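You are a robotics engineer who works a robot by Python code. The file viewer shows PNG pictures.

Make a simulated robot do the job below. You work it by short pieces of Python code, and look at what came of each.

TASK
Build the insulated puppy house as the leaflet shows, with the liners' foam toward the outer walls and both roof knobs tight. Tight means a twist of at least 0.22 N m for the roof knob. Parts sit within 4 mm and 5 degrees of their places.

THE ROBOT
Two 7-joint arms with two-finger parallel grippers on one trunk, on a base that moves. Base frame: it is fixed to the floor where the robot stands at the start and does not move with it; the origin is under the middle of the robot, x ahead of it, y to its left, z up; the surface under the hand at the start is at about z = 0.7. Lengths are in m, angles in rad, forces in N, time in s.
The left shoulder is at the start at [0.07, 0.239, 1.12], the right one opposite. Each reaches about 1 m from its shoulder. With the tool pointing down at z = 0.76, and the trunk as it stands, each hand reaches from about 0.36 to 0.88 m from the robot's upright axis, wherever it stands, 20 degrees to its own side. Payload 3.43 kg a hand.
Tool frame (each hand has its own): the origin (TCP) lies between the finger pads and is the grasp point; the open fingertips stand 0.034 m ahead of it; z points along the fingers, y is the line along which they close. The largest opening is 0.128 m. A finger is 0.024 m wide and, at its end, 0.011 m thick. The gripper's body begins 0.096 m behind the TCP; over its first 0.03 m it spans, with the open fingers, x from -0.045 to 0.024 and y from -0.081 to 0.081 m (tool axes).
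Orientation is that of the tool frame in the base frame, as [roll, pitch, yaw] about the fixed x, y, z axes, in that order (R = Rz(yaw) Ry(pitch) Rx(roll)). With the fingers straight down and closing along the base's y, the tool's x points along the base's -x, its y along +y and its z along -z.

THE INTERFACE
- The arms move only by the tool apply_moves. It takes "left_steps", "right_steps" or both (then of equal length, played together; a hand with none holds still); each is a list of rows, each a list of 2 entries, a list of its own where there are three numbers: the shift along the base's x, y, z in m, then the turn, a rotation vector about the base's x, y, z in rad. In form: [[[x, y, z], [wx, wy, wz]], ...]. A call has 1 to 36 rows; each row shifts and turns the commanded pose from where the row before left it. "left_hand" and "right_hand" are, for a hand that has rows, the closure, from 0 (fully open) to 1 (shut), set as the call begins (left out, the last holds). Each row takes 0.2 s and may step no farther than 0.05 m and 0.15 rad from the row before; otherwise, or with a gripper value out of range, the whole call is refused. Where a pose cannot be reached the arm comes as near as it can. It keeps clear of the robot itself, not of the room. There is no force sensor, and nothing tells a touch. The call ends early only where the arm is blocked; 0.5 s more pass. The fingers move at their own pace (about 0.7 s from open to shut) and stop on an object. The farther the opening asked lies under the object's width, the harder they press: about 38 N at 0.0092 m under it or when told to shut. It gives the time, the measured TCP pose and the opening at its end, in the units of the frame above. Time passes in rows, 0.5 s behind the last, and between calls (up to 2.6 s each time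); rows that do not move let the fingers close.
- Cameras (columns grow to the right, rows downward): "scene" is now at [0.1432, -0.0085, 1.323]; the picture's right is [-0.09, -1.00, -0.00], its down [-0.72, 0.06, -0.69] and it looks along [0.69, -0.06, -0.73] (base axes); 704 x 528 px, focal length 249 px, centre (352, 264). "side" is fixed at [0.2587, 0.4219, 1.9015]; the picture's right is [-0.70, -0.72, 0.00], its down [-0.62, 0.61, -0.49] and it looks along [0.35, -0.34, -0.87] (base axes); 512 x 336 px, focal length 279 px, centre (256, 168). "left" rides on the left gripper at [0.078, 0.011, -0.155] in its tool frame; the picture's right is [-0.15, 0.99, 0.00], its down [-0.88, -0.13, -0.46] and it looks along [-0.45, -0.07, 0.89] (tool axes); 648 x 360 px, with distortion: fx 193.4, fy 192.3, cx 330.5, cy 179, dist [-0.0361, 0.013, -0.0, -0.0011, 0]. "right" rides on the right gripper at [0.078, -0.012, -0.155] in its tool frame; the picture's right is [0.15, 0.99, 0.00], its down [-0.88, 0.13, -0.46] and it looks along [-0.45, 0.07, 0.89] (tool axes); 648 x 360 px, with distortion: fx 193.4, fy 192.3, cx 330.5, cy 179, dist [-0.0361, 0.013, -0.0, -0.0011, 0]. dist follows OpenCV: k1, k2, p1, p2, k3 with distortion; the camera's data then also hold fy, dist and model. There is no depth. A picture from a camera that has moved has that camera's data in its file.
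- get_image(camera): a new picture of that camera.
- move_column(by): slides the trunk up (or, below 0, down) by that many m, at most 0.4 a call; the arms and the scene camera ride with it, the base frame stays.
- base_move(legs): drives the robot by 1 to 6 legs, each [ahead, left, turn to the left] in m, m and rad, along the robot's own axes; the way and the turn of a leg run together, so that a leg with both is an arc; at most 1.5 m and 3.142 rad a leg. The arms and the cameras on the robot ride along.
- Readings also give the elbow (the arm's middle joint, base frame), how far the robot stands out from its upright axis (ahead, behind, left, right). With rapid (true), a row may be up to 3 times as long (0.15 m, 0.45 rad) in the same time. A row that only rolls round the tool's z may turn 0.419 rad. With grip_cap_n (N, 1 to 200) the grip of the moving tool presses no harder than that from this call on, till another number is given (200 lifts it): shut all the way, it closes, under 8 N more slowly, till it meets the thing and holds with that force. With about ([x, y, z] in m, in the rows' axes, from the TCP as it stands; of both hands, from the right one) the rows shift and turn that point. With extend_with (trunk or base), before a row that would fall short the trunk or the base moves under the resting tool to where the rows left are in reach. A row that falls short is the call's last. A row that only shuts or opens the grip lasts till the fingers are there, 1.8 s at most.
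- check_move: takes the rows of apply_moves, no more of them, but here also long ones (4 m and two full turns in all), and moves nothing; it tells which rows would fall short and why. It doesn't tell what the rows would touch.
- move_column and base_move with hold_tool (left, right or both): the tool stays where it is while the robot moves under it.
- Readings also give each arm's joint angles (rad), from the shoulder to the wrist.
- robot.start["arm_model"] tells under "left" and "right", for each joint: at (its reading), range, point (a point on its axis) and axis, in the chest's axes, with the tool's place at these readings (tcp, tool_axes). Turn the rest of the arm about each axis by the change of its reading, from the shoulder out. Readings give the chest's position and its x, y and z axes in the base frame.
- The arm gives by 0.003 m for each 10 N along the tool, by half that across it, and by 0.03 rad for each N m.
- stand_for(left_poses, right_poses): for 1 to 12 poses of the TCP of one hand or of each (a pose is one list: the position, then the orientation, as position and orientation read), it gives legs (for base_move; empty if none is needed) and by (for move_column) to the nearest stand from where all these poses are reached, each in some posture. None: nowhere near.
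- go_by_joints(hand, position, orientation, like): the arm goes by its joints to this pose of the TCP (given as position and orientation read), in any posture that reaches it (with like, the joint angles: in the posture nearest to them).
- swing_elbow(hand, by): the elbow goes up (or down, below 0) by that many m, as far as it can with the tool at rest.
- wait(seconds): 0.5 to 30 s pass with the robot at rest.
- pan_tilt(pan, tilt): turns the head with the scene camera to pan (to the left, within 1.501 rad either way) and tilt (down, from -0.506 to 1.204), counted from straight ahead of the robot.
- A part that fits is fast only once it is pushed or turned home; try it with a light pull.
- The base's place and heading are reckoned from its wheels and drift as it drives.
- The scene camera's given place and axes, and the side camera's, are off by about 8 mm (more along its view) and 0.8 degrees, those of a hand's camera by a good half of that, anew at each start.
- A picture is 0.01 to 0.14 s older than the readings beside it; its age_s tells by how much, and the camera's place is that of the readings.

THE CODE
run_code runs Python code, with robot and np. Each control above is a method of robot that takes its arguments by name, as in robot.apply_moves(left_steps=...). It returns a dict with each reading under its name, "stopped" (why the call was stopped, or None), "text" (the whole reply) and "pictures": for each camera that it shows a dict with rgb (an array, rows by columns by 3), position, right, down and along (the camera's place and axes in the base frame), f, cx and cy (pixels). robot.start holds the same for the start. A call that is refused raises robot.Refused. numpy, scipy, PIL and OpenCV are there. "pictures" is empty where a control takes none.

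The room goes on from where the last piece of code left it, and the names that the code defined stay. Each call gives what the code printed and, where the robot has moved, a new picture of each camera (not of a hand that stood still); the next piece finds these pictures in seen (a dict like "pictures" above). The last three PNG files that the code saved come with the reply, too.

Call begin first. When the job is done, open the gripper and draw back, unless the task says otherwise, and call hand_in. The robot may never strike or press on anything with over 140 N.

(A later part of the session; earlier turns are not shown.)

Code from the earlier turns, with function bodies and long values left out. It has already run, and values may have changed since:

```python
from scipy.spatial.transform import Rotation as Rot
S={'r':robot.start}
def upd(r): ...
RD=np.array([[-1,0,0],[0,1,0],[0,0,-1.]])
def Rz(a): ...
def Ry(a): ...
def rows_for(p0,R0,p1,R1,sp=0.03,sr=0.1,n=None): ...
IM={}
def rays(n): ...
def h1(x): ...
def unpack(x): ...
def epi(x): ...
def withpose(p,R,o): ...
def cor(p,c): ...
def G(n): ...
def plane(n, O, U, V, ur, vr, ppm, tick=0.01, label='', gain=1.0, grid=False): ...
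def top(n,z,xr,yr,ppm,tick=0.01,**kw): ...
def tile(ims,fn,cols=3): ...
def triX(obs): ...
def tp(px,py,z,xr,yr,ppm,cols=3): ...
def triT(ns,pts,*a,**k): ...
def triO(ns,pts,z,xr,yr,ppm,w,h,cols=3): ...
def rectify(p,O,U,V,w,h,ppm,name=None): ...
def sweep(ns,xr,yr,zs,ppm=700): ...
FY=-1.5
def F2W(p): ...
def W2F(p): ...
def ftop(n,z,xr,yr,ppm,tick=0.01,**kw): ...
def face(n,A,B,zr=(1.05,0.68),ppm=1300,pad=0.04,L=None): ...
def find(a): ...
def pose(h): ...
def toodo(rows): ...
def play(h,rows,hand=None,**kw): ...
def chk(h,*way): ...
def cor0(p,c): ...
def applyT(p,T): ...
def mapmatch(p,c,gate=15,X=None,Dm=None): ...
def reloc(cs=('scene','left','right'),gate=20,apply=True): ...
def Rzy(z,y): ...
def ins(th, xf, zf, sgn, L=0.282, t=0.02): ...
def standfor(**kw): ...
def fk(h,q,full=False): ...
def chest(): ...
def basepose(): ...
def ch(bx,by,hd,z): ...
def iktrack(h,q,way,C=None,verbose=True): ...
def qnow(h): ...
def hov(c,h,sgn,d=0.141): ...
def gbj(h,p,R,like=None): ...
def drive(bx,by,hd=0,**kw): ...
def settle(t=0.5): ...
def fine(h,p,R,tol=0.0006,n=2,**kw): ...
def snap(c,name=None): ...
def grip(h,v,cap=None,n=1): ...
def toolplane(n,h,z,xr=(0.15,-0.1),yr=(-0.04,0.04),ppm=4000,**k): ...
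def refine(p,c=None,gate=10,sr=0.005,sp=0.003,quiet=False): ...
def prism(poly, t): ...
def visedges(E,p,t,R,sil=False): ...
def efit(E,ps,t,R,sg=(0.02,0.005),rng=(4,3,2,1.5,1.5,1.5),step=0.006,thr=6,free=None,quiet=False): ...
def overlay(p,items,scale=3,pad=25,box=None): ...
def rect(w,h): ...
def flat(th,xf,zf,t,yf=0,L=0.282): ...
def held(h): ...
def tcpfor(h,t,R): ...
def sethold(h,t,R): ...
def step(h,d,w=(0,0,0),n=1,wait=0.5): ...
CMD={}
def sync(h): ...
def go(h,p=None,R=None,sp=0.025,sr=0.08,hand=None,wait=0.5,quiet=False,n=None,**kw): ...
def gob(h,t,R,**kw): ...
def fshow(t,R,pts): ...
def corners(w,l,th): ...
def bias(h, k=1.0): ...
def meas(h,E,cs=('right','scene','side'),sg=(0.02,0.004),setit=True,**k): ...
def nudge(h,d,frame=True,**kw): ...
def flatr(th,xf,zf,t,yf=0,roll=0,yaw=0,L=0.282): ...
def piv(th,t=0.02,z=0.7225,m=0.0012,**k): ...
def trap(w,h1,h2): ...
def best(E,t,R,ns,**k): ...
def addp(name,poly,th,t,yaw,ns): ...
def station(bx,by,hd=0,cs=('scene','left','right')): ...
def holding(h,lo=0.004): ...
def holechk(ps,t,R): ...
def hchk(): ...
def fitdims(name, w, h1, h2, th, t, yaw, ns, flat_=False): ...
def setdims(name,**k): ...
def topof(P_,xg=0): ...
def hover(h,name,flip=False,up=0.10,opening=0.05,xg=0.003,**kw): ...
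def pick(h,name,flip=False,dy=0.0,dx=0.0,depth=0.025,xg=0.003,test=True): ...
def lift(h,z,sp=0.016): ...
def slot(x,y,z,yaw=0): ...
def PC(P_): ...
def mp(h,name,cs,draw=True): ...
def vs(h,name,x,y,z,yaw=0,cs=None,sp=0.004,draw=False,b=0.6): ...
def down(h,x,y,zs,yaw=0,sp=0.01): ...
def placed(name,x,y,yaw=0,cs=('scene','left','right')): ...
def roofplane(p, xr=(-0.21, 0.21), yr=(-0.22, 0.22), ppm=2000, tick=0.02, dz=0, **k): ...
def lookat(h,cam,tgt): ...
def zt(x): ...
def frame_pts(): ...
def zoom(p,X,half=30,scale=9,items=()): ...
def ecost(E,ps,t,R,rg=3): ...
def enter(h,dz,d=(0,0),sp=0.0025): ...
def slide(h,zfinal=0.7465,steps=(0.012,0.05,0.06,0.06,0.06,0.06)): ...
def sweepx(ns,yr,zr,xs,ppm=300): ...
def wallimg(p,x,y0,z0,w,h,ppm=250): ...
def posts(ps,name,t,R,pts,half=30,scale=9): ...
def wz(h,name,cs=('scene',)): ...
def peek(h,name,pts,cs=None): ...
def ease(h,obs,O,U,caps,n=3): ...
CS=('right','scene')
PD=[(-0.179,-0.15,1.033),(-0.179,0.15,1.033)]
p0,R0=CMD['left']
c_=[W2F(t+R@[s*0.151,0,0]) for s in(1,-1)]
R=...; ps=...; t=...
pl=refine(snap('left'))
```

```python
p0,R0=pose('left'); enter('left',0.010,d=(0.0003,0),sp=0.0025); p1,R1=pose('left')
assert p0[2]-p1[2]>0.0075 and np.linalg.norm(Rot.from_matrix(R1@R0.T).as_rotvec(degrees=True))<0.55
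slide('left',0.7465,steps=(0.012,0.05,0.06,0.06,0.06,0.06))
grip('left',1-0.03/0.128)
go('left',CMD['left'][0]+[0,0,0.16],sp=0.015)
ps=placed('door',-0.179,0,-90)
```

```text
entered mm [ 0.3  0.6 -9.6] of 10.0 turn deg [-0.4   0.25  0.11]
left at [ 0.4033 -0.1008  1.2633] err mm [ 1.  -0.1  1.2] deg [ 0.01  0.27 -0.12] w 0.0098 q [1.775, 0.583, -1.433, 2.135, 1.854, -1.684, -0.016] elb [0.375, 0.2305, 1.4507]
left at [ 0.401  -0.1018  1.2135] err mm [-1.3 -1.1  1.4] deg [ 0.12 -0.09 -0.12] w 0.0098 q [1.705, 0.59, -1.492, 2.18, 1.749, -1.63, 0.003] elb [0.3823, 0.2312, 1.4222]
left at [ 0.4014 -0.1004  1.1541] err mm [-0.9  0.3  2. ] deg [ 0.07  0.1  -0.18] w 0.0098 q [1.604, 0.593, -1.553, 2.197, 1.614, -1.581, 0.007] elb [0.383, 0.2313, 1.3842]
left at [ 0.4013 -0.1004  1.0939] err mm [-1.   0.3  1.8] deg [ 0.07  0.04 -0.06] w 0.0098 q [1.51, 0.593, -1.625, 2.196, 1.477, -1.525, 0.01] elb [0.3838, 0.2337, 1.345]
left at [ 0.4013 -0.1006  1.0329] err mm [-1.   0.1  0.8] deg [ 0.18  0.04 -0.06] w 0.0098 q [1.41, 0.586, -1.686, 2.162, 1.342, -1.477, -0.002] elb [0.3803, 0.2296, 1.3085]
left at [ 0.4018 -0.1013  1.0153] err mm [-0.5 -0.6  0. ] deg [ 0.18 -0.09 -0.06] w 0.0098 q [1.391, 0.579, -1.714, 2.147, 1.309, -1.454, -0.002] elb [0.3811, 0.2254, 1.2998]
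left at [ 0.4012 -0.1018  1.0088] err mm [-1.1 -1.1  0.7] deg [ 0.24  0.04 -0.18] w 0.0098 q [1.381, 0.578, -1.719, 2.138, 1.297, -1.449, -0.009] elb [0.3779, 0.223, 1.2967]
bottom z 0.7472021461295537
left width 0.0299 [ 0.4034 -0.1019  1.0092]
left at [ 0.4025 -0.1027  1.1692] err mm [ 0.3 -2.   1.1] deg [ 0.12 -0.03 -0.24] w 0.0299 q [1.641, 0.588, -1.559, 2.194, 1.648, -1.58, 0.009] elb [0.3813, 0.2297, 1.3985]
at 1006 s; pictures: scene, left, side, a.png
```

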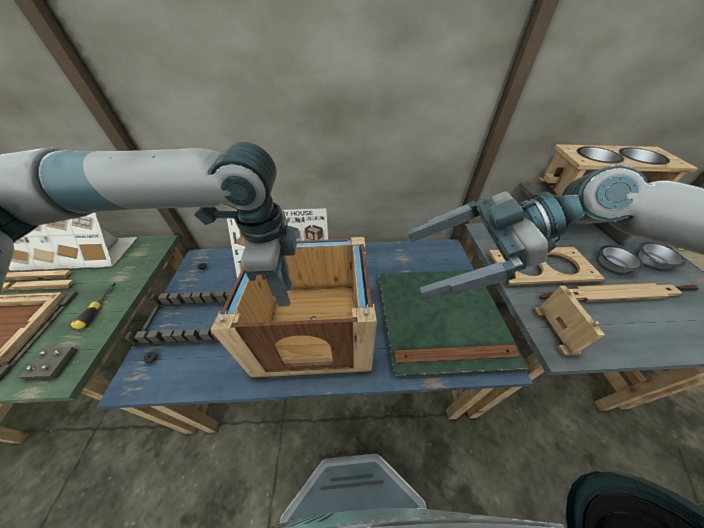

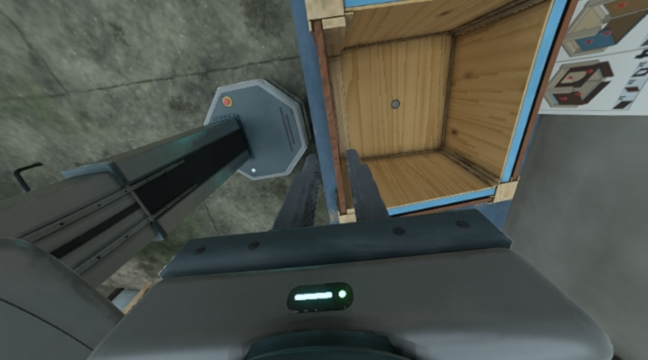

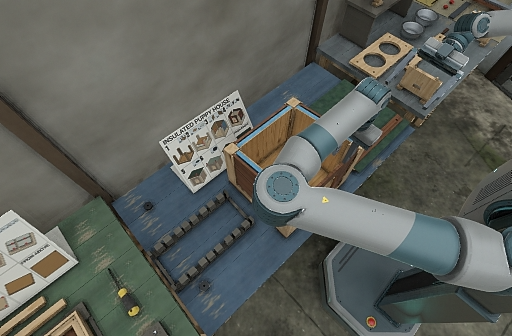

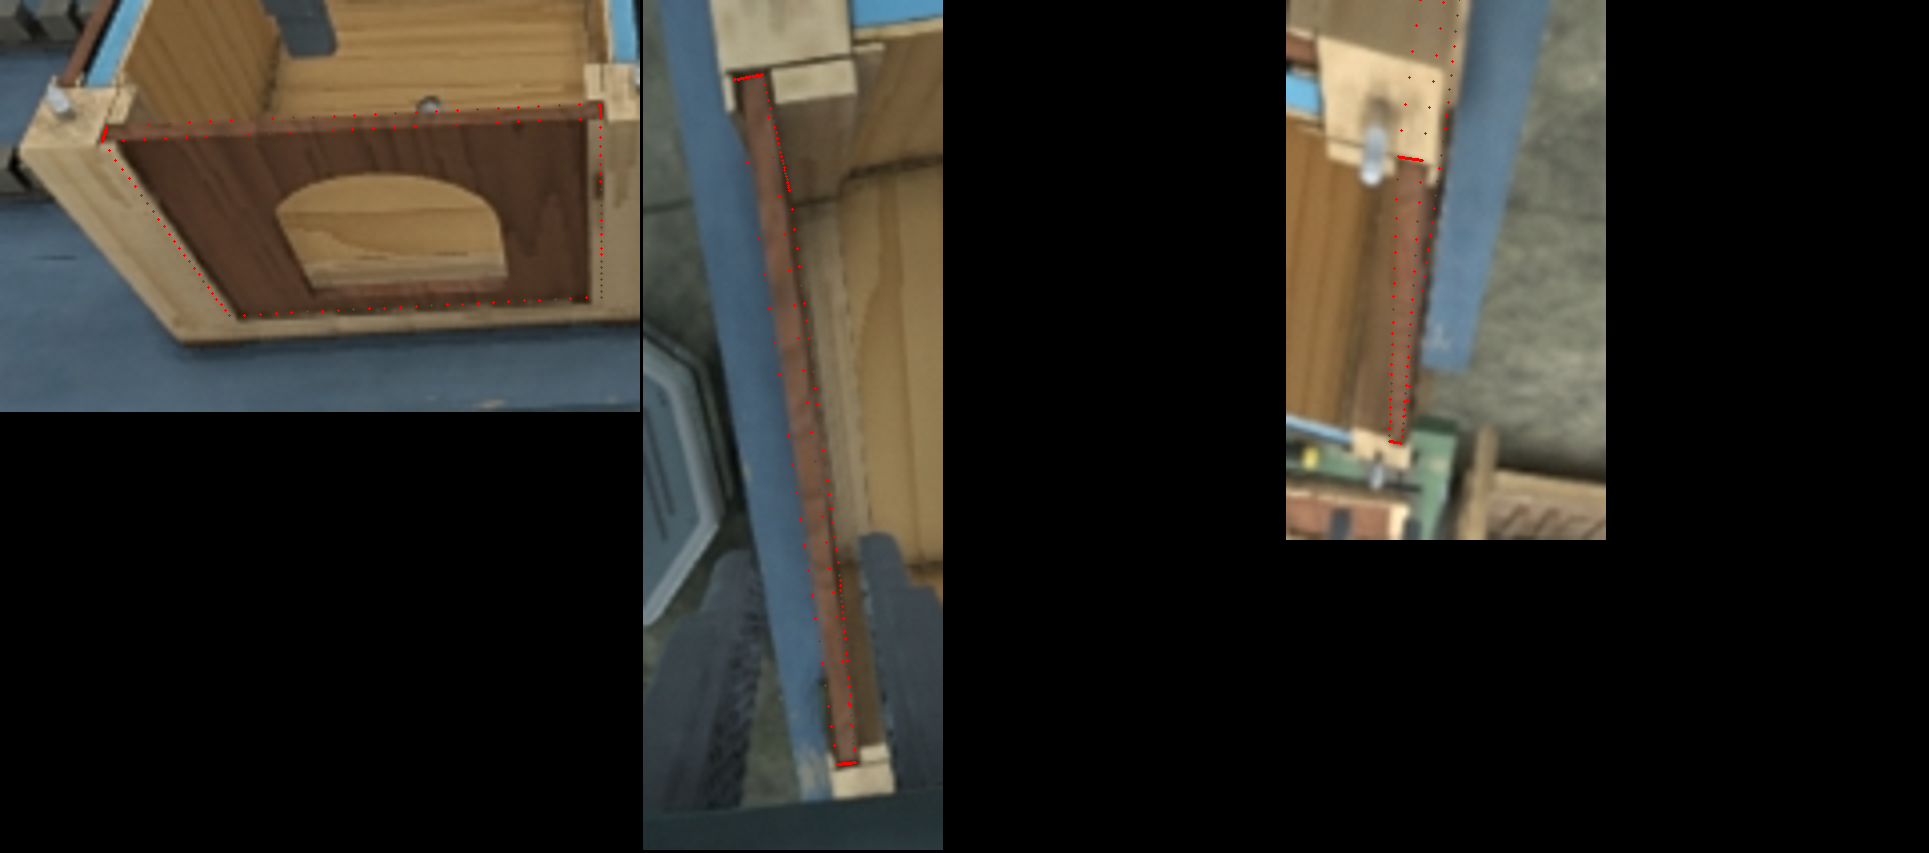

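```python
go('left',[0.38,0.02,1.25],Rz(-60)@RD,sp=0.025,sr=0.1,hand=0.0,quiet=True)
go('right',[0.50,-0.58,1.12],Rz(-1.5)@RD,sp=0.025,sr=0.1)
IM['q1']=refine(snap('right'))
go('right',[0.50,-0.46,0.88],Rz(-1.5)@RD,sp=0.025)
IM['q2']=refine(snap('right'))
go('right',[0.49,-0.76,0.88],Rz(-1.5)@RD,sp=0.025)
IM['q3']=refine(snap('right'))
go('right',[0.52,-0.62,1.0],Rz(-1.5)@Ry(-10)@RD,sp=0.025)
IM['q4']=refine(snap('right')); IM['qs']=refine(snap('scene'))
tile([IM[n]['rgb'] for n in('q1','q2','q3','q4')],'a.png',2)
tile([top(n,0.732,(0.34,0.48),(-0.50,-0.36),3300,0.01) for n in('q2','q1','q4')]+[top(n,0.732,(0.33,0.47),(-0.85,-0.71),3300,0.01) for n in('q3','q1','q4')],'b.png',3)
```

```text
right at [ 0.5001 -0.5756  1.1215] err mm [0.1 4.4 1.5] deg [ 0.03 -0.06  0.37] w 0.1281 q [1.559, 1.045, -1.623, 1.901, 1.541, -1.515, 0.883] elb [0.2445, -0.8121, 1.381]
refine right inl 88 / 111 rot [-0.05  0.04  0.01] pos [ 0.6 -0.7  1.3]
right at [ 0.4985 -0.4573  0.882 ] err mm [-1.5  2.7  2. ] deg [ 0.03 -0.06  0.37] w 0.1281 q [1.199, 0.737, -1.742, 1.723, 1.211, -1.211, 1.103] elb [0.3153, -0.7232, 1.2482]
refine right inl 33 / 50 rot [-0.03 -0.07  0.09] pos [ 0.4 -1.2 -0.6]
right at [ 0.4928 -0.7573  0.8792] err mm [ 2.8  2.7 -0.8] deg [ 0.03 -0.06  0.37] w 0.1281 q [1.183, 1.133, -1.709, 1.445, 1.45, -1.066, 0.382] elb [0.1934, -0.8312, 1.2839]
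refine right inl 12 / 25 rot [-0.01  0.02 -0.04] pos [-0.4 -1.1 -0.2]
right at [ 0.5207 -0.6193  1.0025] err mm [0.7 0.7 2.5] deg [ 0.15 -0.03  0.06] w 0.1281 q [1.346, 1.115, -1.641, 1.871, 1.255, -1.225, 0.85] elb [0.2126, -0.8302, 1.3203]
refine right inl 47 / 67 rot [-0.12 -0.12  0.02] pos [ 0.6 -1.1 -0.1]
refine scene inl 147 / 169 rot [-0.04 -0.03  0.03] pos [ 0.3 -0.4 -0.1]
at 1024 s; pictures: scene, right, left, side, a.png, b.png
```

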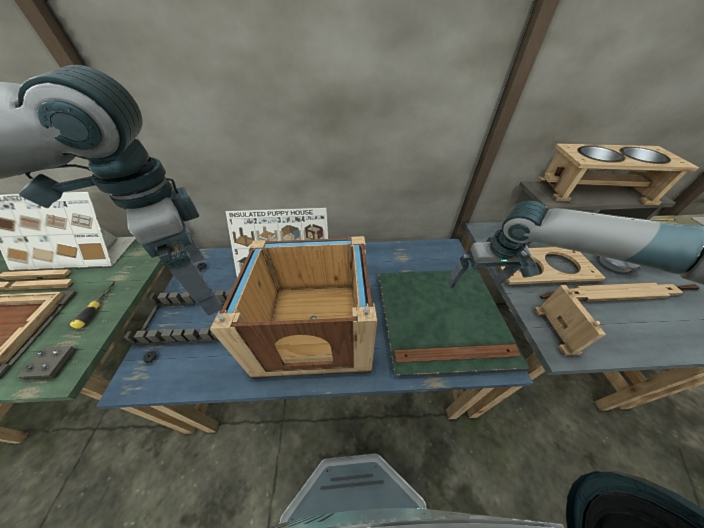

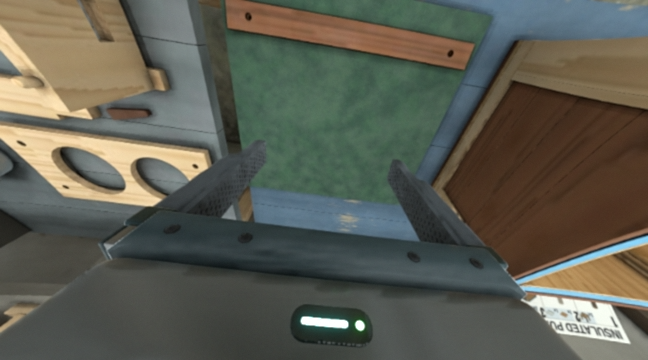

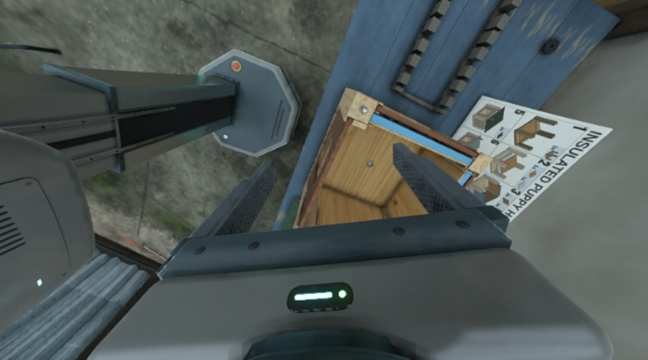

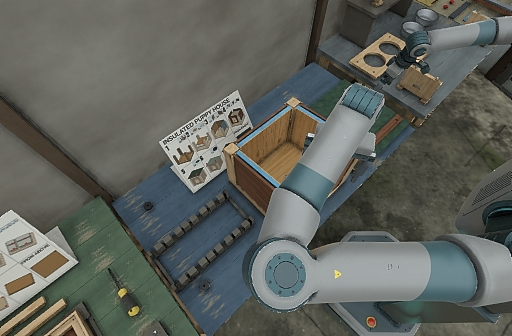

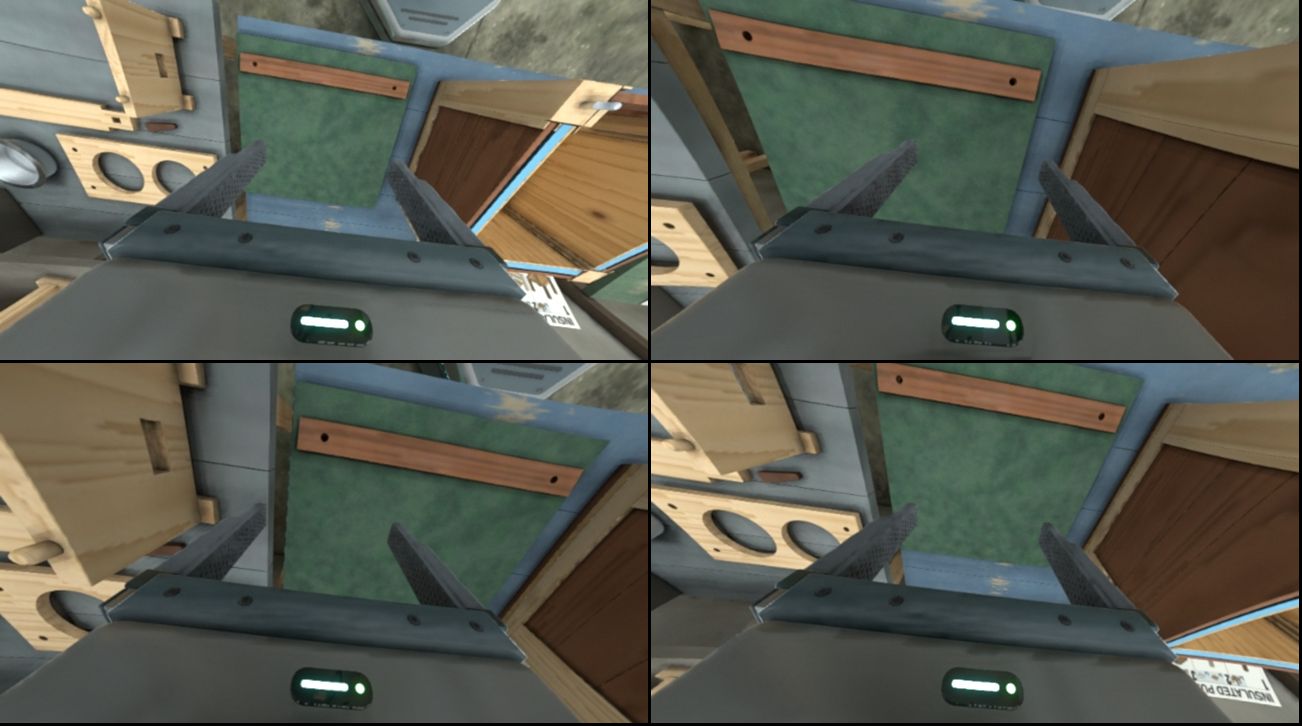

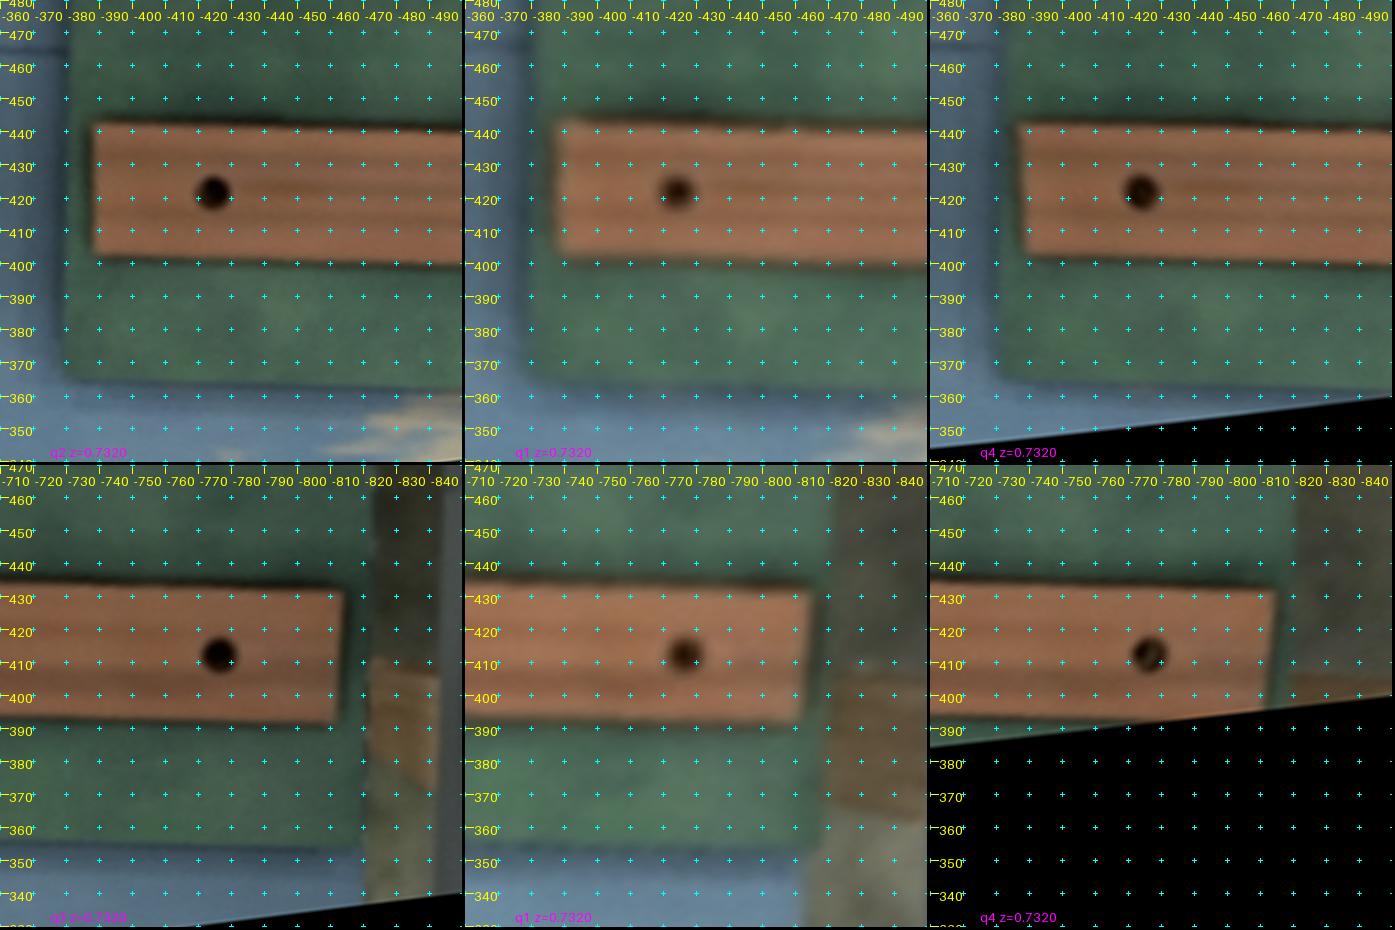

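```python
p=IM['lD'];t_,R_=p['tcp']['left']
a1=plane(p,t_+R_@[0.012,0,0],R_[:,1],R_[:,2],(-0.06,0.06),(0.045,-0.10),5000,0.01,gain=2.2)
ims=[top(n,0.726,(0.34,0.83),(-0.85,-0.36),1400,0.02) for n in('q1','rw1')]
tile([a1]+ims,'a.png',3)
tile([plane(n,[0.3597,-0.6,0],Rz(-1.5)[:,1],[0,0,1],(0.25,-0.25),(0.76,0.68),3600,0.01,gain=1.5) for n in('ro1','ro2')],'b.png',1)
print(S['r'].keys())
```

```text
dict_keys(['stopped', 'text', 'time', 'left_position', 'left_orientation', 'left_grip_width', 'left_joint angles', 'left_elbow', 'right_position', 'right_orientation', 'right_grip_width', 'right_joint angles', 'right_elbow', 'trunk travel left (down, up)', 'robot x, y, heading', 'stands out', 'chest position', 'chest axes', 'head pan, tilt', 'pictures'])
at 1024 s; pictures: b.png
```

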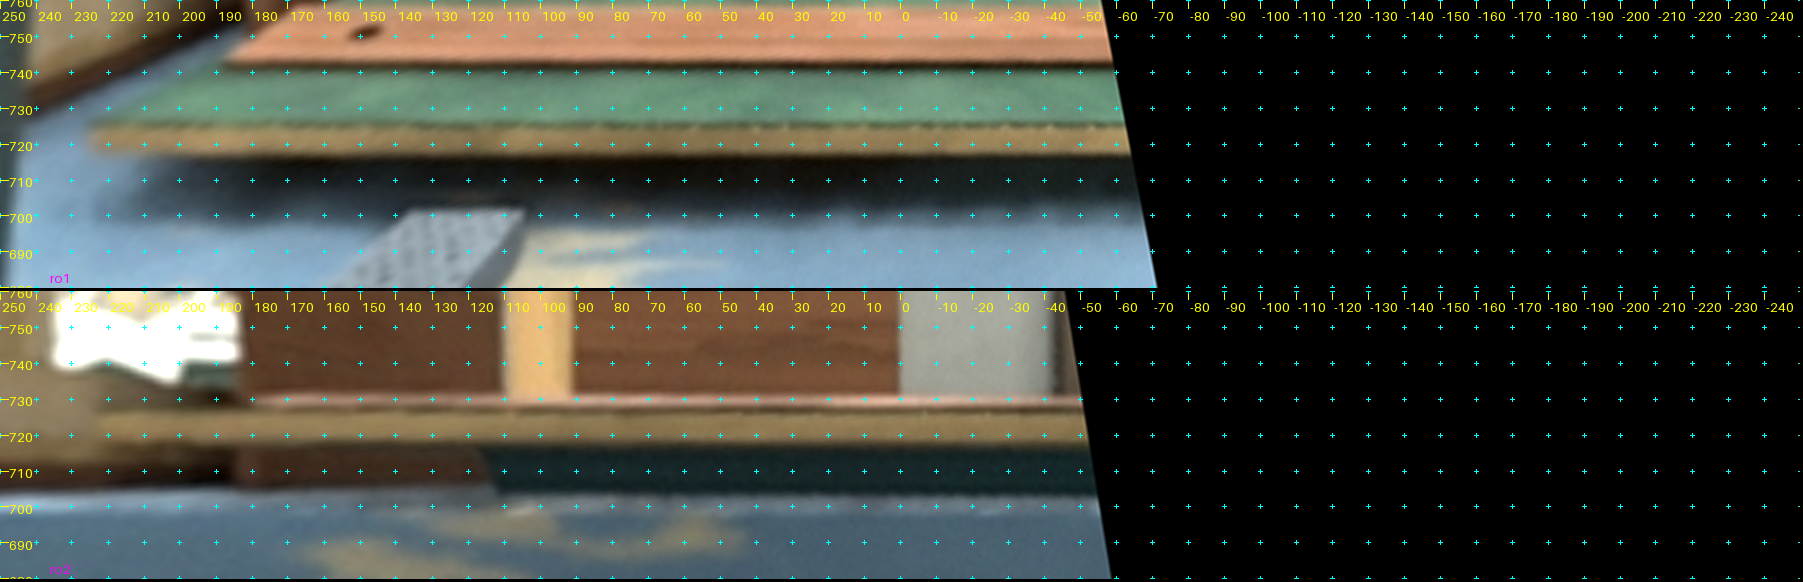

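```python
tile([a1],'a.png',1); tile(ims,'b.png',2); print(S['r']['trunk travel left (down, up)'],S['r']['stands out'])
```

```text
[-0.85, 0.09] [0.607, 0.299, 0.625, 0.69]
at 1024 s; pictures: a.png, b.png
```

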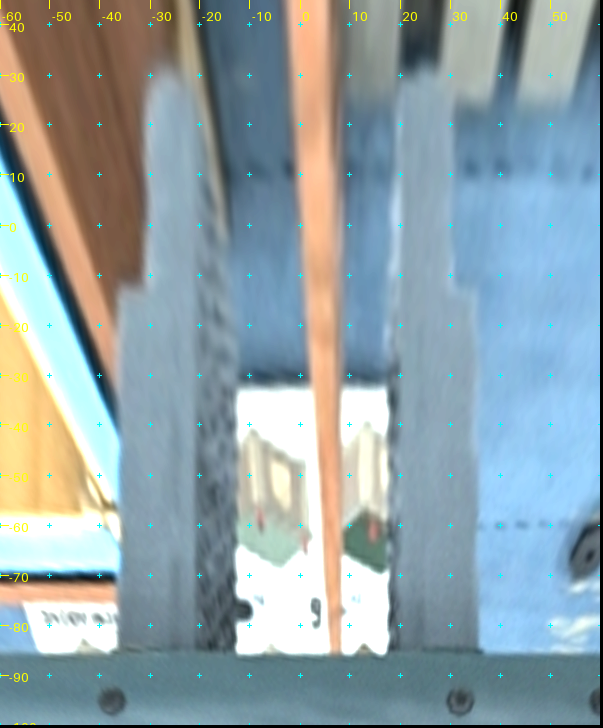

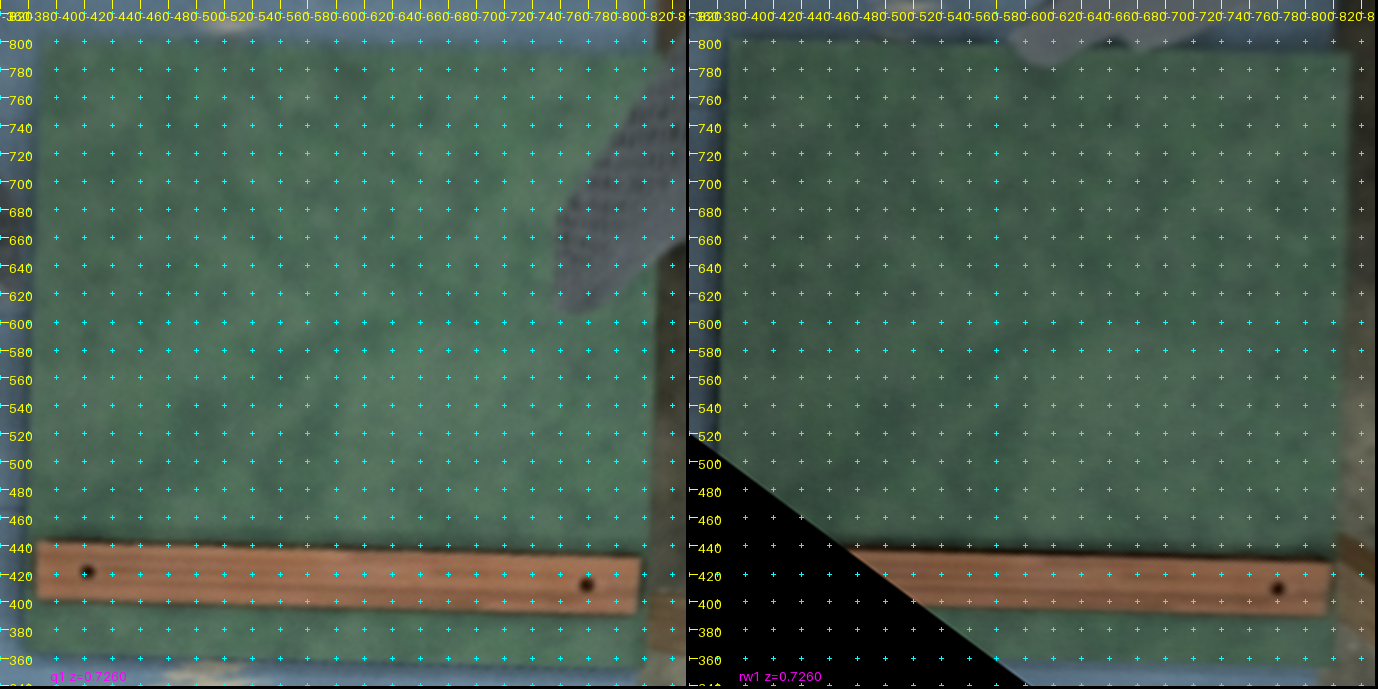

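```python
def Rh(h,pitch=0,yaw=-1.5):
    # fingers ahead, closing vertically, camera outward; pitch>0 = pointing down
    R=np.array([[0,0,1],[1,0,0],[0,1,0.]]) if h=='left' else np.array([[0,0,1],[-1,0,0],[0,-1,0.]])
    return Rz(yaw)@Ry(pitch)@R
print(np.linalg.det(Rh('left')),np.linalg.det(Rh('right')))
go('right',[0.36,-0.60,1.22],Rz(90)@RD,sp=0.025,sr=0.12)
p1=snap('right');p2=snap('left')
tile([top(p,0,(-1.3,0.4),(-1.3,0.5),480,0.2) for p in(p1,p2)],'a.png',2)
for bx,cz in((-0.12,1.08),(-0.2,1.08)):
    print(bx,cz)
    C=ch(bx,-0.6,0,cz)
    for h,s in(('left',1),('right',-1)):
        iktrack(h,qnow(h),[([bx+0.45,-0.6+s*0.28,cz-0.15],RD),([bx+0.45,-0.6+s*0.2,cz-0.25],Rh(h,45)),([0.29,-0.6+s*0.11,0.7215],Rh(h)),([0.394,-0.6+s*0.11,0.7215],Rh(h)),([0.394,-0.6+s*0.11,0.74],Rh(h,-8))],C)
```

```text
0.9999999999999999 0.9999999999999999
right at [ 0.3592 -0.5987  1.2221] err mm [-0.8  1.3  2.1] deg [0.06 0.15 0.27] w 0.1281 q [1.7, 1.306, -1.449, 2.288, 1.759, -1.738, -0.565] elb [0.1433, -0.8601, 1.3975]
-0.12 1.08
left [ 0.33 -0.32  0.93] err 0.000 q [ 1.78  1.02 -1.57  2.27  1.78 -1.64  1.26] elbow [ 0.2  -0.01  1.13] wrist [ 0.33 -0.32  1.17]
left [ 0.33 -0.4   0.83] err 0.085 q [ 0.85  0.75 -1.11  2.51  0.45 -1.95 -0.21] elbow [ 0.21 -0.09  0.87] wrist [ 0.24 -0.41  0.98]
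left [ 0.29  -0.49   0.722] err 0.027 q [ 0.36  0.59 -1.68  2.26 -1.27 -1.66 -0.06] elbow [ 0.08 -0.15  0.73] wrist [ 0.05 -0.48  0.72]
left [ 0.394 -0.49   0.722] err 0.000 q [ 0.52  0.59 -1.57  2.14 -1.05 -1.53  0.02] elbow [ 0.14 -0.15  0.76] wrist [ 0.16 -0.48  0.72]
left [ 0.394 -0.49   0.74 ] err 0.000 q [ 0.52  0.59 -1.58  2.1  -1.2  -1.53  0.07] elbow [ 0.14 -0.15  0.76] wrist [ 0.16 -0.48  0.71]
right [ 0.33 -0.88  0.93] err 0.000 q [ 1.75  1.03 -1.52  2.27  1.78 -1.66  1.26] elbow [ 0.2  -1.19  1.13] wrist [ 0.33 -0.88  1.17]
right [ 0.33 -0.8   0.83] err 0.083 q [ 1.12  0.77 -1.45  2.51  0.5  -1.91  0.08] elbow [ 0.25 -1.11  0.94] wrist [ 0.24 -0.78  0.98]
right [ 0.29  -0.71   0.722] err 0.023 q [ 0.63  0.5  -2.    2.25 -1.17 -1.99  0.02] elbow [ 0.17 -1.02  0.76] wrist [ 0.05 -0.7   0.72]
right [ 0.394 -0.71   0.722] err 0.000 q [ 0.77  0.53 -1.88  2.13 -0.94 -1.82  0.15] elbow [ 0.21 -1.03  0.8 ] wrist [ 0.16 -0.7   0.72]
right [ 0.394 -0.71   0.74 ] err 0.000 q [ 0.78  0.52 -1.91  2.08 -1.07 -1.84  0.16] elbow [ 0.22 -1.02  0.8 ] wrist [ 0.16 -0.7   0.71]
-0.2 1.08
left [ 0.25 -0.32  0.93] err 0.000 q [ 1.78  1.02 -1.57  2.27  1.78 -1.64  1.26] elbow [ 0.12 -0.01  1.13] wrist [ 0.25 -0.32  1.17]
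left [ 0.25 -0.4   0.83] err 0.085 q [ 0.85  0.75 -1.11  2.51  0.45 -1.95 -0.21] elbow [ 0.13 -0.09  0.87] wrist [ 0.16 -0.41  0.98]
left [ 0.29  -0.49   0.722] err 0.010 q [ 0.51  0.59 -1.63  2.17 -1.09 -1.59  0.01] elbow [ 0.05 -0.15  0.76] wrist [ 0.05 -0.48  0.72]
left [ 0.394 -0.49   0.722] err 0.000 q [ 0.65  0.57 -1.54  1.99 -0.91 -1.44  0.1 ] elbow [ 0.1  -0.16  0.78] wrist [ 0.16 -0.48  0.72]
left [ 0.394 -0.49   0.74 ] err 0.000 q [ 0.64  0.56 -1.56  1.95 -1.07 -1.45  0.16] elbow [ 0.1  -0.16  0.78] wrist [ 0.16 -0.48  0.71]
right [ 0.25 -0.88  0.93] err 0.000 q [ 1.75  1.03 -1.52  2.27  1.78 -1.66  1.26] elbow [ 0.12 -1.19  1.13] wrist [ 0.25 -0.88  1.17]
right [ 0.25 -0.8   0.83] err 0.083 q [ 1.12  0.77 -1.45  2.51  0.5  -1.91  0.08] elbow [ 0.17 -1.11  0.94] wrist [ 0.16 -0.78  0.98]
right [ 0.29  -0.71   0.722] err 0.007 q [ 0.84  0.49 -2.04  2.16 -0.92 -1.96  0.2 ] elbow [ 0.16 -1.01  0.81] wrist [ 0.05 -0.7   0.72]
right [ 0.394 -0.71   0.722] err 0.000 q [ 0.95  0.5  -1.94  1.98 -0.75 -1.74  0.31] elbow [ 0.18 -1.02  0.85] wrist [ 0.16 -0.7   0.72]
right [ 0.394 -0.71   0.74 ] err 0.000 q [ 0.95  0.48 -1.97  1.94 -0.88 -1.79  0.33] elbow [ 0.19 -1.01  0.84] wrist [ 0.16 -0.7   0.71]
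at 1028 s; pictures: scene, right, side, a.png
```

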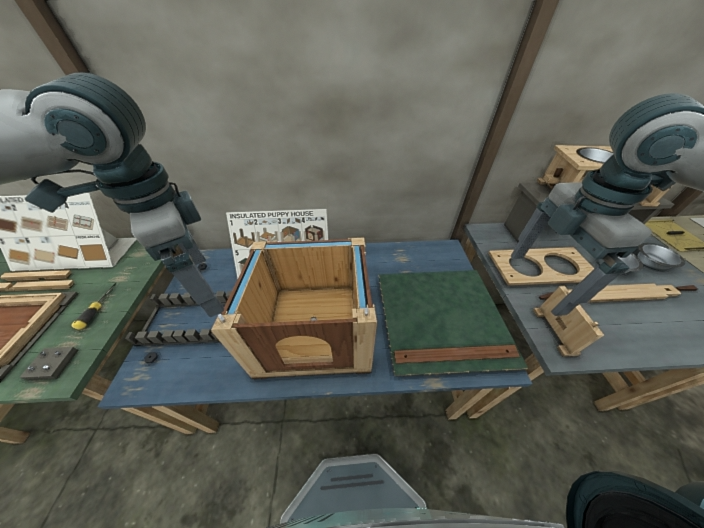

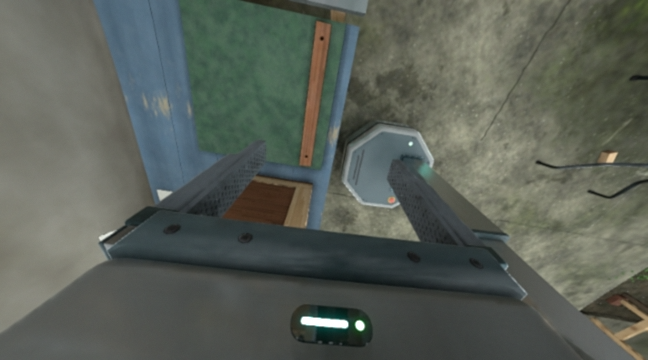

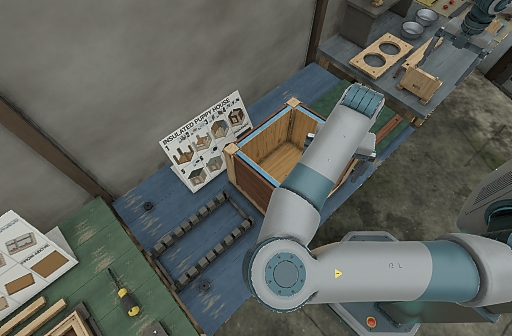

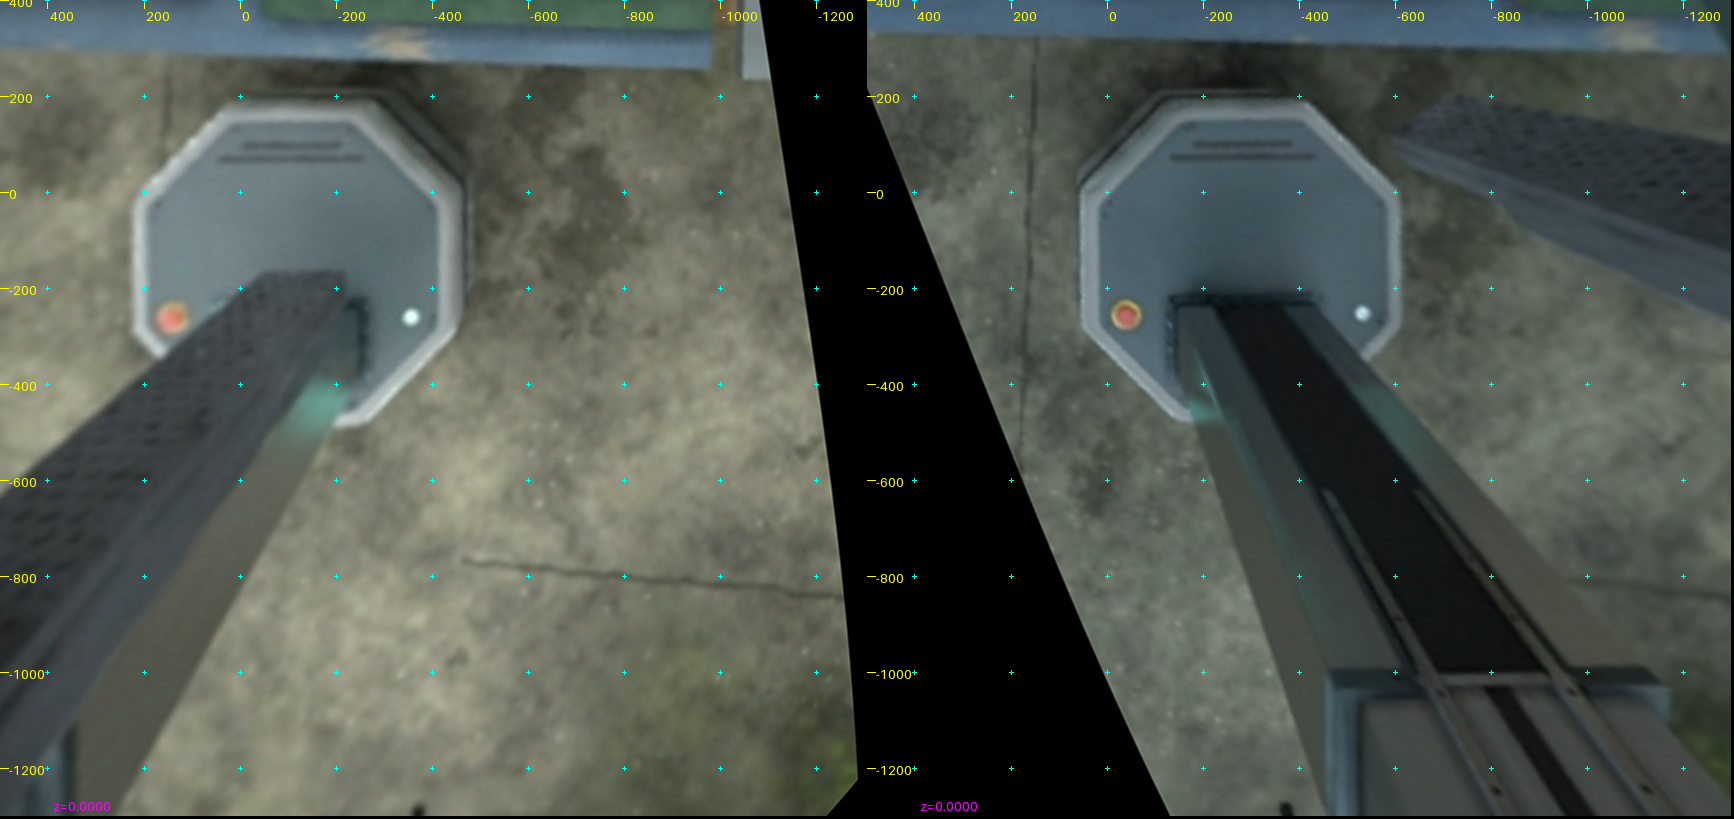

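```python
station(-0.34,-0.595,-1.5)
b=basepose();c,Rc=chest();print(c)
for h,s in(('left',1),('right',-1)):
    pt=np.array([b[0],b[1],0])+Rz(-1.5)@[0.55,s*0.20,c[2]-0.28]
    gbj(h,pt,Rh(h),like=[0.7,0.6,-1.6,2.0,-0.95,-1.5,0.15]); sync(h)
```

```text
base [-0.3563 -0.6002 -1.3217]
reloc n [93, 28, 16] med px 0.22 yaw deg 0.232 shift mm [3.38 7.71]
reloc n [95, 32, 21] med px 0.20 yaw deg -0.006 shift mm [0.   0.44]
base [-0.351  -0.5957 -1.0953]
[-0.3441 -0.5982  1.3758]
left [0.1955, -0.4222, 1.0962] [1.573, 0.001, 1.526] w 0.128 q [0.716, 0.827, -1.573, 2.339, -0.862, -1.529, 0.049] elb [-0.0665, -0.0772, 1.1379]
t 1037.3 base [-0.3632, -0.5979, -0.039] chest [-0.3567, -0.6006, 1.3755]
right [0.1769, -0.8222, 1.0963] [-1.575, 0.002, -1.619] w 0.1281 q [0.763, 0.831, -1.639, 2.342, -0.859, -1.578, 0.077] elb [-0.1015, -1.145, 1.1467]
t 1042.5 base [-0.3632, -0.5979, -0.039] chest [-0.3566, -0.6, 1.3763]
at 1042 s; pictures: scene, right, left, side
```

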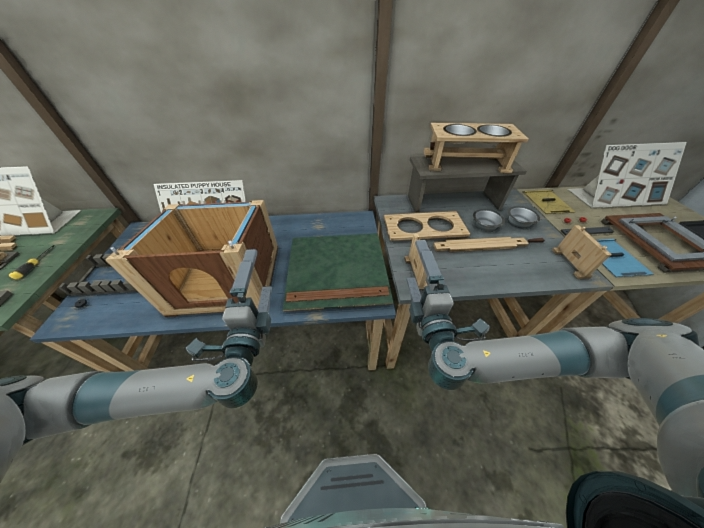

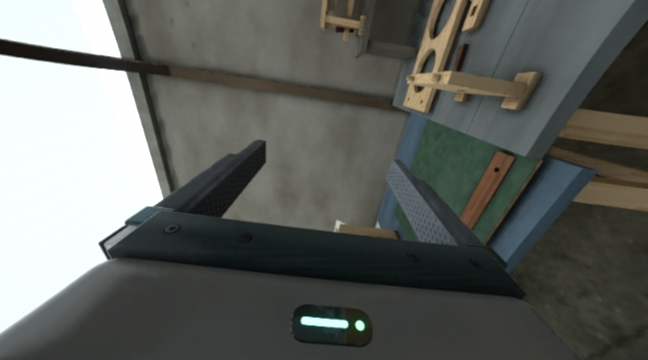

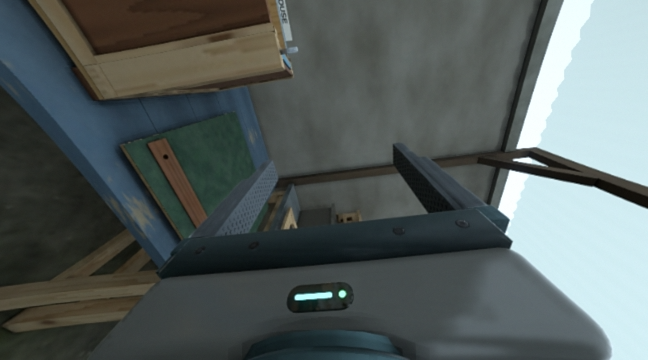

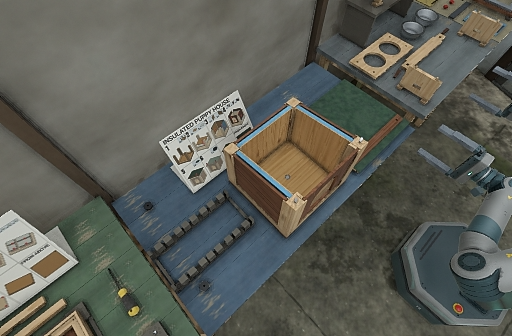

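```python
def go2(L,Rr,sp=0.02,sr=0.06,hand=None,wait=0.5,quiet=False,n=None,**kw):
    T={'left':L,'right':Rr};T={h:(CMD[h][0] if T[h][0] is None else np.array(T[h][0],float),CMD[h][1] if T[h][1] is None else T[h][1]) for h in T}
    n=n or max(len(rows_for(*CMD[h],*T[h],sp,sr)) for h in T)
    args={h+'_steps':toodo(rows_for(*CMD[h],*T[h],sp,sr,n)) for h in T}
    if hand is not None: args['left_hand'],args['right_hand']=(hand if isinstance(hand,tuple) else (hand,hand))
    r=upd(robot.apply_moves(**args,**kw)); CMD.update(T)
    bad=bool(r.get('stopped')) or 'short' in r['text']
    if bad: print(r['text'][:400])
    if wait or bad: settle(wait or 0.5)
    for h in T:
        p1,R1=pose(h)
        if not quiet or bad: print(h,'at',p1,'err mm',np.round((p1-T[h][0])*1000,1),'deg',np.round(Rot.from_matrix(R1@T[h][1].T).as_rotvec(degrees=True),2),'w',S['r'][h+'_grip_width'],'q',qnow(h),'elb',S['r'][h+'_elbow'])
    if bad: sync('left');sync('right'); raise RuntimeError('move fell short')
def column(by):
    upd(robot.move_column(by=float(by))); settle(0.6); sync('left');sync('right'); print('chest',chest()[0],pose('left')[0],pose('right')[0],S['r']['trunk travel left (down, up)'])
RO=np.array([0.41705,-0.60045,0.717]); RR0=Rz(-1.514)   # roof origin: underside, midway between the holes
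def rw(b): return RO+RR0@np.array(b,float)
column(-0.345)
go2((rw([-0.20,0.11,0.0045]),Rh('left')),(rw([-0.20,-0.11,0.0045]),Rh('right')),hand=1-0.03/0.128)
reloc(gate=10)
IM['hl0']=snap('left');IM['hr0']=snap('right');IM['hs0']=snap('scene')
```

```text
chest [-0.3461 -0.5966  1.0328] [ 0.2034 -0.4094  0.7506] [ 0.1942 -0.8107  0.7516] [-0.511, 0.429]
left at [ 0.2216 -0.4853  0.7221] err mm [ 1.6 -0.1  0.6] deg [-0.11  0.19  0.13] w 0.03 q [0.695, 0.613, -1.562, 2.18, -0.874, -1.559, 0.002] elb [-0.0396, -0.1514, 0.7482]
right at [ 0.2111 -0.7017  0.7219] err mm [-3.1  3.5  0.4] deg [ 0.05 -0.16  0.45] w 0.03 q [0.742, 0.541, -1.63, 2.159, -0.869, -1.641, -0.002] elb [-0.052, -1.0402, 0.7488]
reloc n [39, 2, 0] med px 0.12 yaw deg 0.125 shift mm [-1.34  1.12]
at 1050 s; pictures: scene, right, left, side
```

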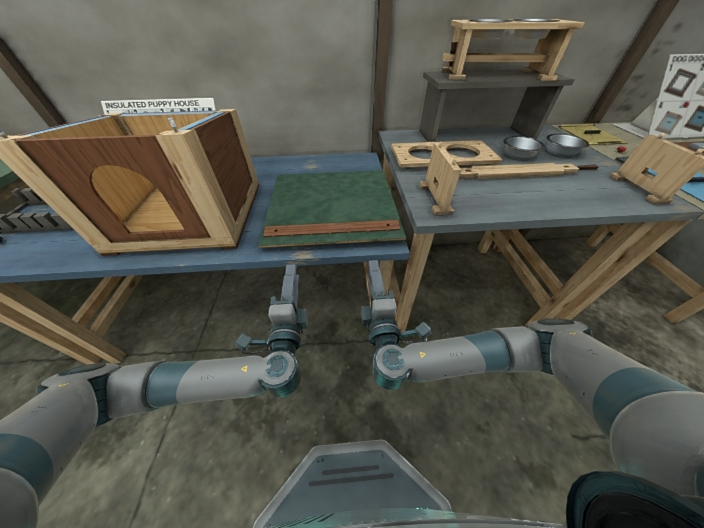

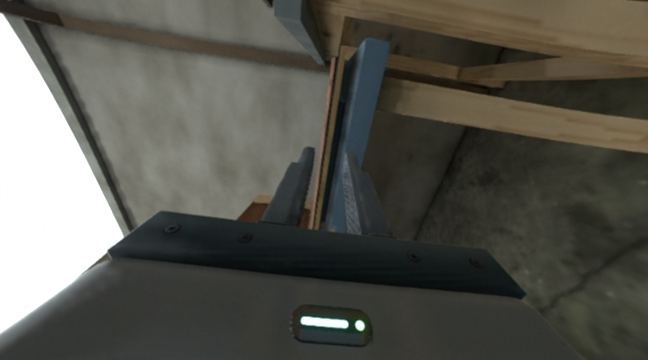

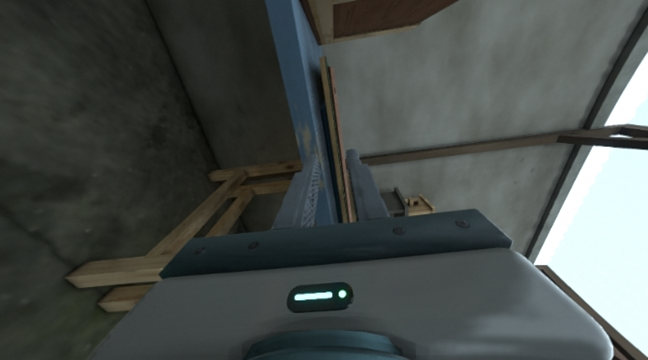

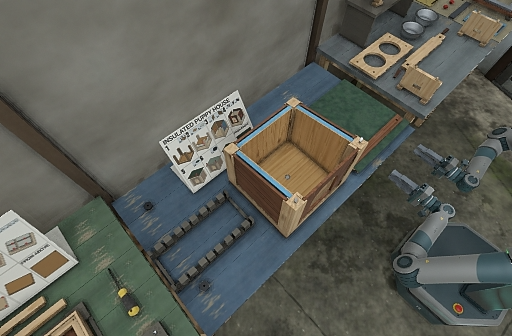

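```python
def roofE(x0=-0.0575,x1=0.3815,W=0.44,t=0.009,b0=-0.0195,b1=0.021,bw=0.424,z0=0.012,z1=0.018):
    return prism([(x0,0),(x1,0),(x1,t),(x0,t)],W)+prism([(b0,t),(b1,t),(b1,z1),(b0,z0)],bw)
ER=roofE()
ns=['q1','q2','q3','q4','rw1','rw2','qs','ro1']
t,R=efit(ER,[IM[n] for n in ns],RO,RR0,sg=(0.01,0.003),rng=(2,1.5,1.2,1.2))
print(t,Rot.from_matrix(R).as_euler('xyz',degrees=True))
ecost(ER,[IM[n] for n in ['q1','q2','q3','rw1']],RO,RR0,rg=2)
tile([plane(n,rw([0.02,0,0]),RR0[:,1],[0,0,1],(0.25,-0.25),(0.03,-0.04),3600,0.01,gain=2.5) for n in('hl0','hr0','ro2')],'a.png',1)
tile([overlay(IM[n],[(ER,RO,RR0)],4)[:700,:900] for n in('hs0','q1')],'b.png',2)
```

```text
efit n [316, 251, 203, 236, 219, 352, 627, 349] med px 0.32 change (body axes) deg [-0.12 -0.19 -0.03] mm [-0.2  1.8  0.8] sd [0.04 0.04 0.03] [0.1 0.2 0.1]
[ 0.4169 -0.5986  0.7178] [-0.1175 -0.1936 -1.5397]
right [382. 220.   9.] [-58. 220.   9.] sil outward px [0.75 0.5  0.5 ] mm/px 3.1
right [ 382. -220.    9.] [ -58. -220.    9.] sil outward px [0.25 1.   0.5 ] mm/px 3.2
right [382. 220.   9.] [ 382. -220.    9.] sil outward px [0.75 0.75 0.75] mm/px 3.4
right [-58. 220.   9.] [ -58. -220.    9.] sil outward px [2.   1.12 0.25] mm/px 2.9
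right [ 21. 212.  18.] [-20. 212.  12.] sil outward px [0.   0.12 0.5 ] mm/px 3.0
right [  21. -212.   18.] [ -20. -212.   12.] sil outward px [0.25 0.25 0.25] mm/px 3.1
right [ 21. 212.  18.] [  21. -212.   18.] sil outward px [0.5 0.5 0.5] mm/px 2.8
right [-20. 212.  12.] [ -20. -212.   12.] sil outward px [0. 0. 0.] mm/px 2.8
right [382. 220.   9.] [-58. 220.   9.] sil outward px [0.75 0.75 1.  ] mm/px 1.8
right [ 382. -220.    9.] [ -58. -220.    9.] sil outward px [1.   0.75 1.  ] mm/px 2.6
right [382. 220.   9.] [ 382. -220.    9.] sil outward px [-1.75 -1.5   1.  ] mm/px 2.6
right [-58. 220.   9.] [ -58. -220.    9.] sil outward px [ 1.    0.75 -2.  ] mm/px 1.8
right [ 21. 212.  18.] [-20. 212.  12.] sil outward px [0.   0.   0.25] mm/px 1.6
right [  21. -212.   18.] [ -20. -212.   12.] sil outward px [-0.25 -0.25 -0.25] mm/px 2.4
right [ 21. 212.  18.] [  21. -212.   18.] sil outward px [1.   0.75 0.75] mm/px 1.7
right [-20. 212.  12.] [ -20. -212.   12.] sil outward px [0.25 0.   0.  ] mm/px 1.7
right [382. 220.   9.] [-58. 220.   9.] sil outward px [0.25 0.88 1.25] mm/px 2.7
right [ 382. -220.    9.] [ -58. -220.    9.] sil outward px [1.25 1.62 1.75] mm/px 1.8
right [382. 220.   9.] [ 382. -220.    9.] sil outward px [ 1.75  1.12 -2.  ] mm/px 2.6
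right [-58. 220.   9.] [ -58. -220.    9.] sil outward px [1.5 1.  1. ] mm/px 1.8
right [ 21. 212.  18.] [-20. 212.  12.] sil outward px [0.25 0.25 0.5 ] mm/px 2.5
right [  21. -212.   18.] [ -20. -212.   12.] sil outward px [0.25 0.   0.  ] mm/px 1.6
right [ 21. 212.  18.] [  21. -212.   18.] sil outward px [1.25 0.75 0.75] mm/px 1.8
right [-20. 212.  12.] [ -20. -212.   12.] sil outward px [0.25 0.25 0.25] mm/px 1.8
right [382. 220.   9.] [-58. 220.   9.] sil outward px [ 0.75  1.   -2.  ] mm/px 3.1
right [ 382. -220.    9.] [ -58. -220.    9.] sil outward px [0.5  0.62 0.25] mm/px 3.7
right [382. 220.   9.] [ 382. -220.    9.] sil outward px [ 0.75 -0.38 -0.5 ] mm/px 3.2
right [-58. 220.   9.] [ -58. -220.    9.] sil outward px [-2.    0.12  0.5 ] mm/px 3.6
right [ 21. 212.   9.] [  21. -212.    9.] sil outward px [0. 2. 2.] mm/px 3.4
right [ 21. 212.  18.] [-20. 212.  12.] sil outward px [-2. -2. -2.] mm/px 3.3
right [  21. -212.   18.] [ -20. -212.   12.] sil outward px [-0.25 -0.25 -0.25] mm/px 3.9
right [ 21. 212.  18.] [  21. -212.   18.] in outward px [-2.    0.25  0.25] mm/px 3.4
right [-20. 212.  12.] [ -20. -212.   12.] sil outward px [-2.   -0.12  0.  ] mm/px 3.5
at 1050 s; pictures: a.png, b.png
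```

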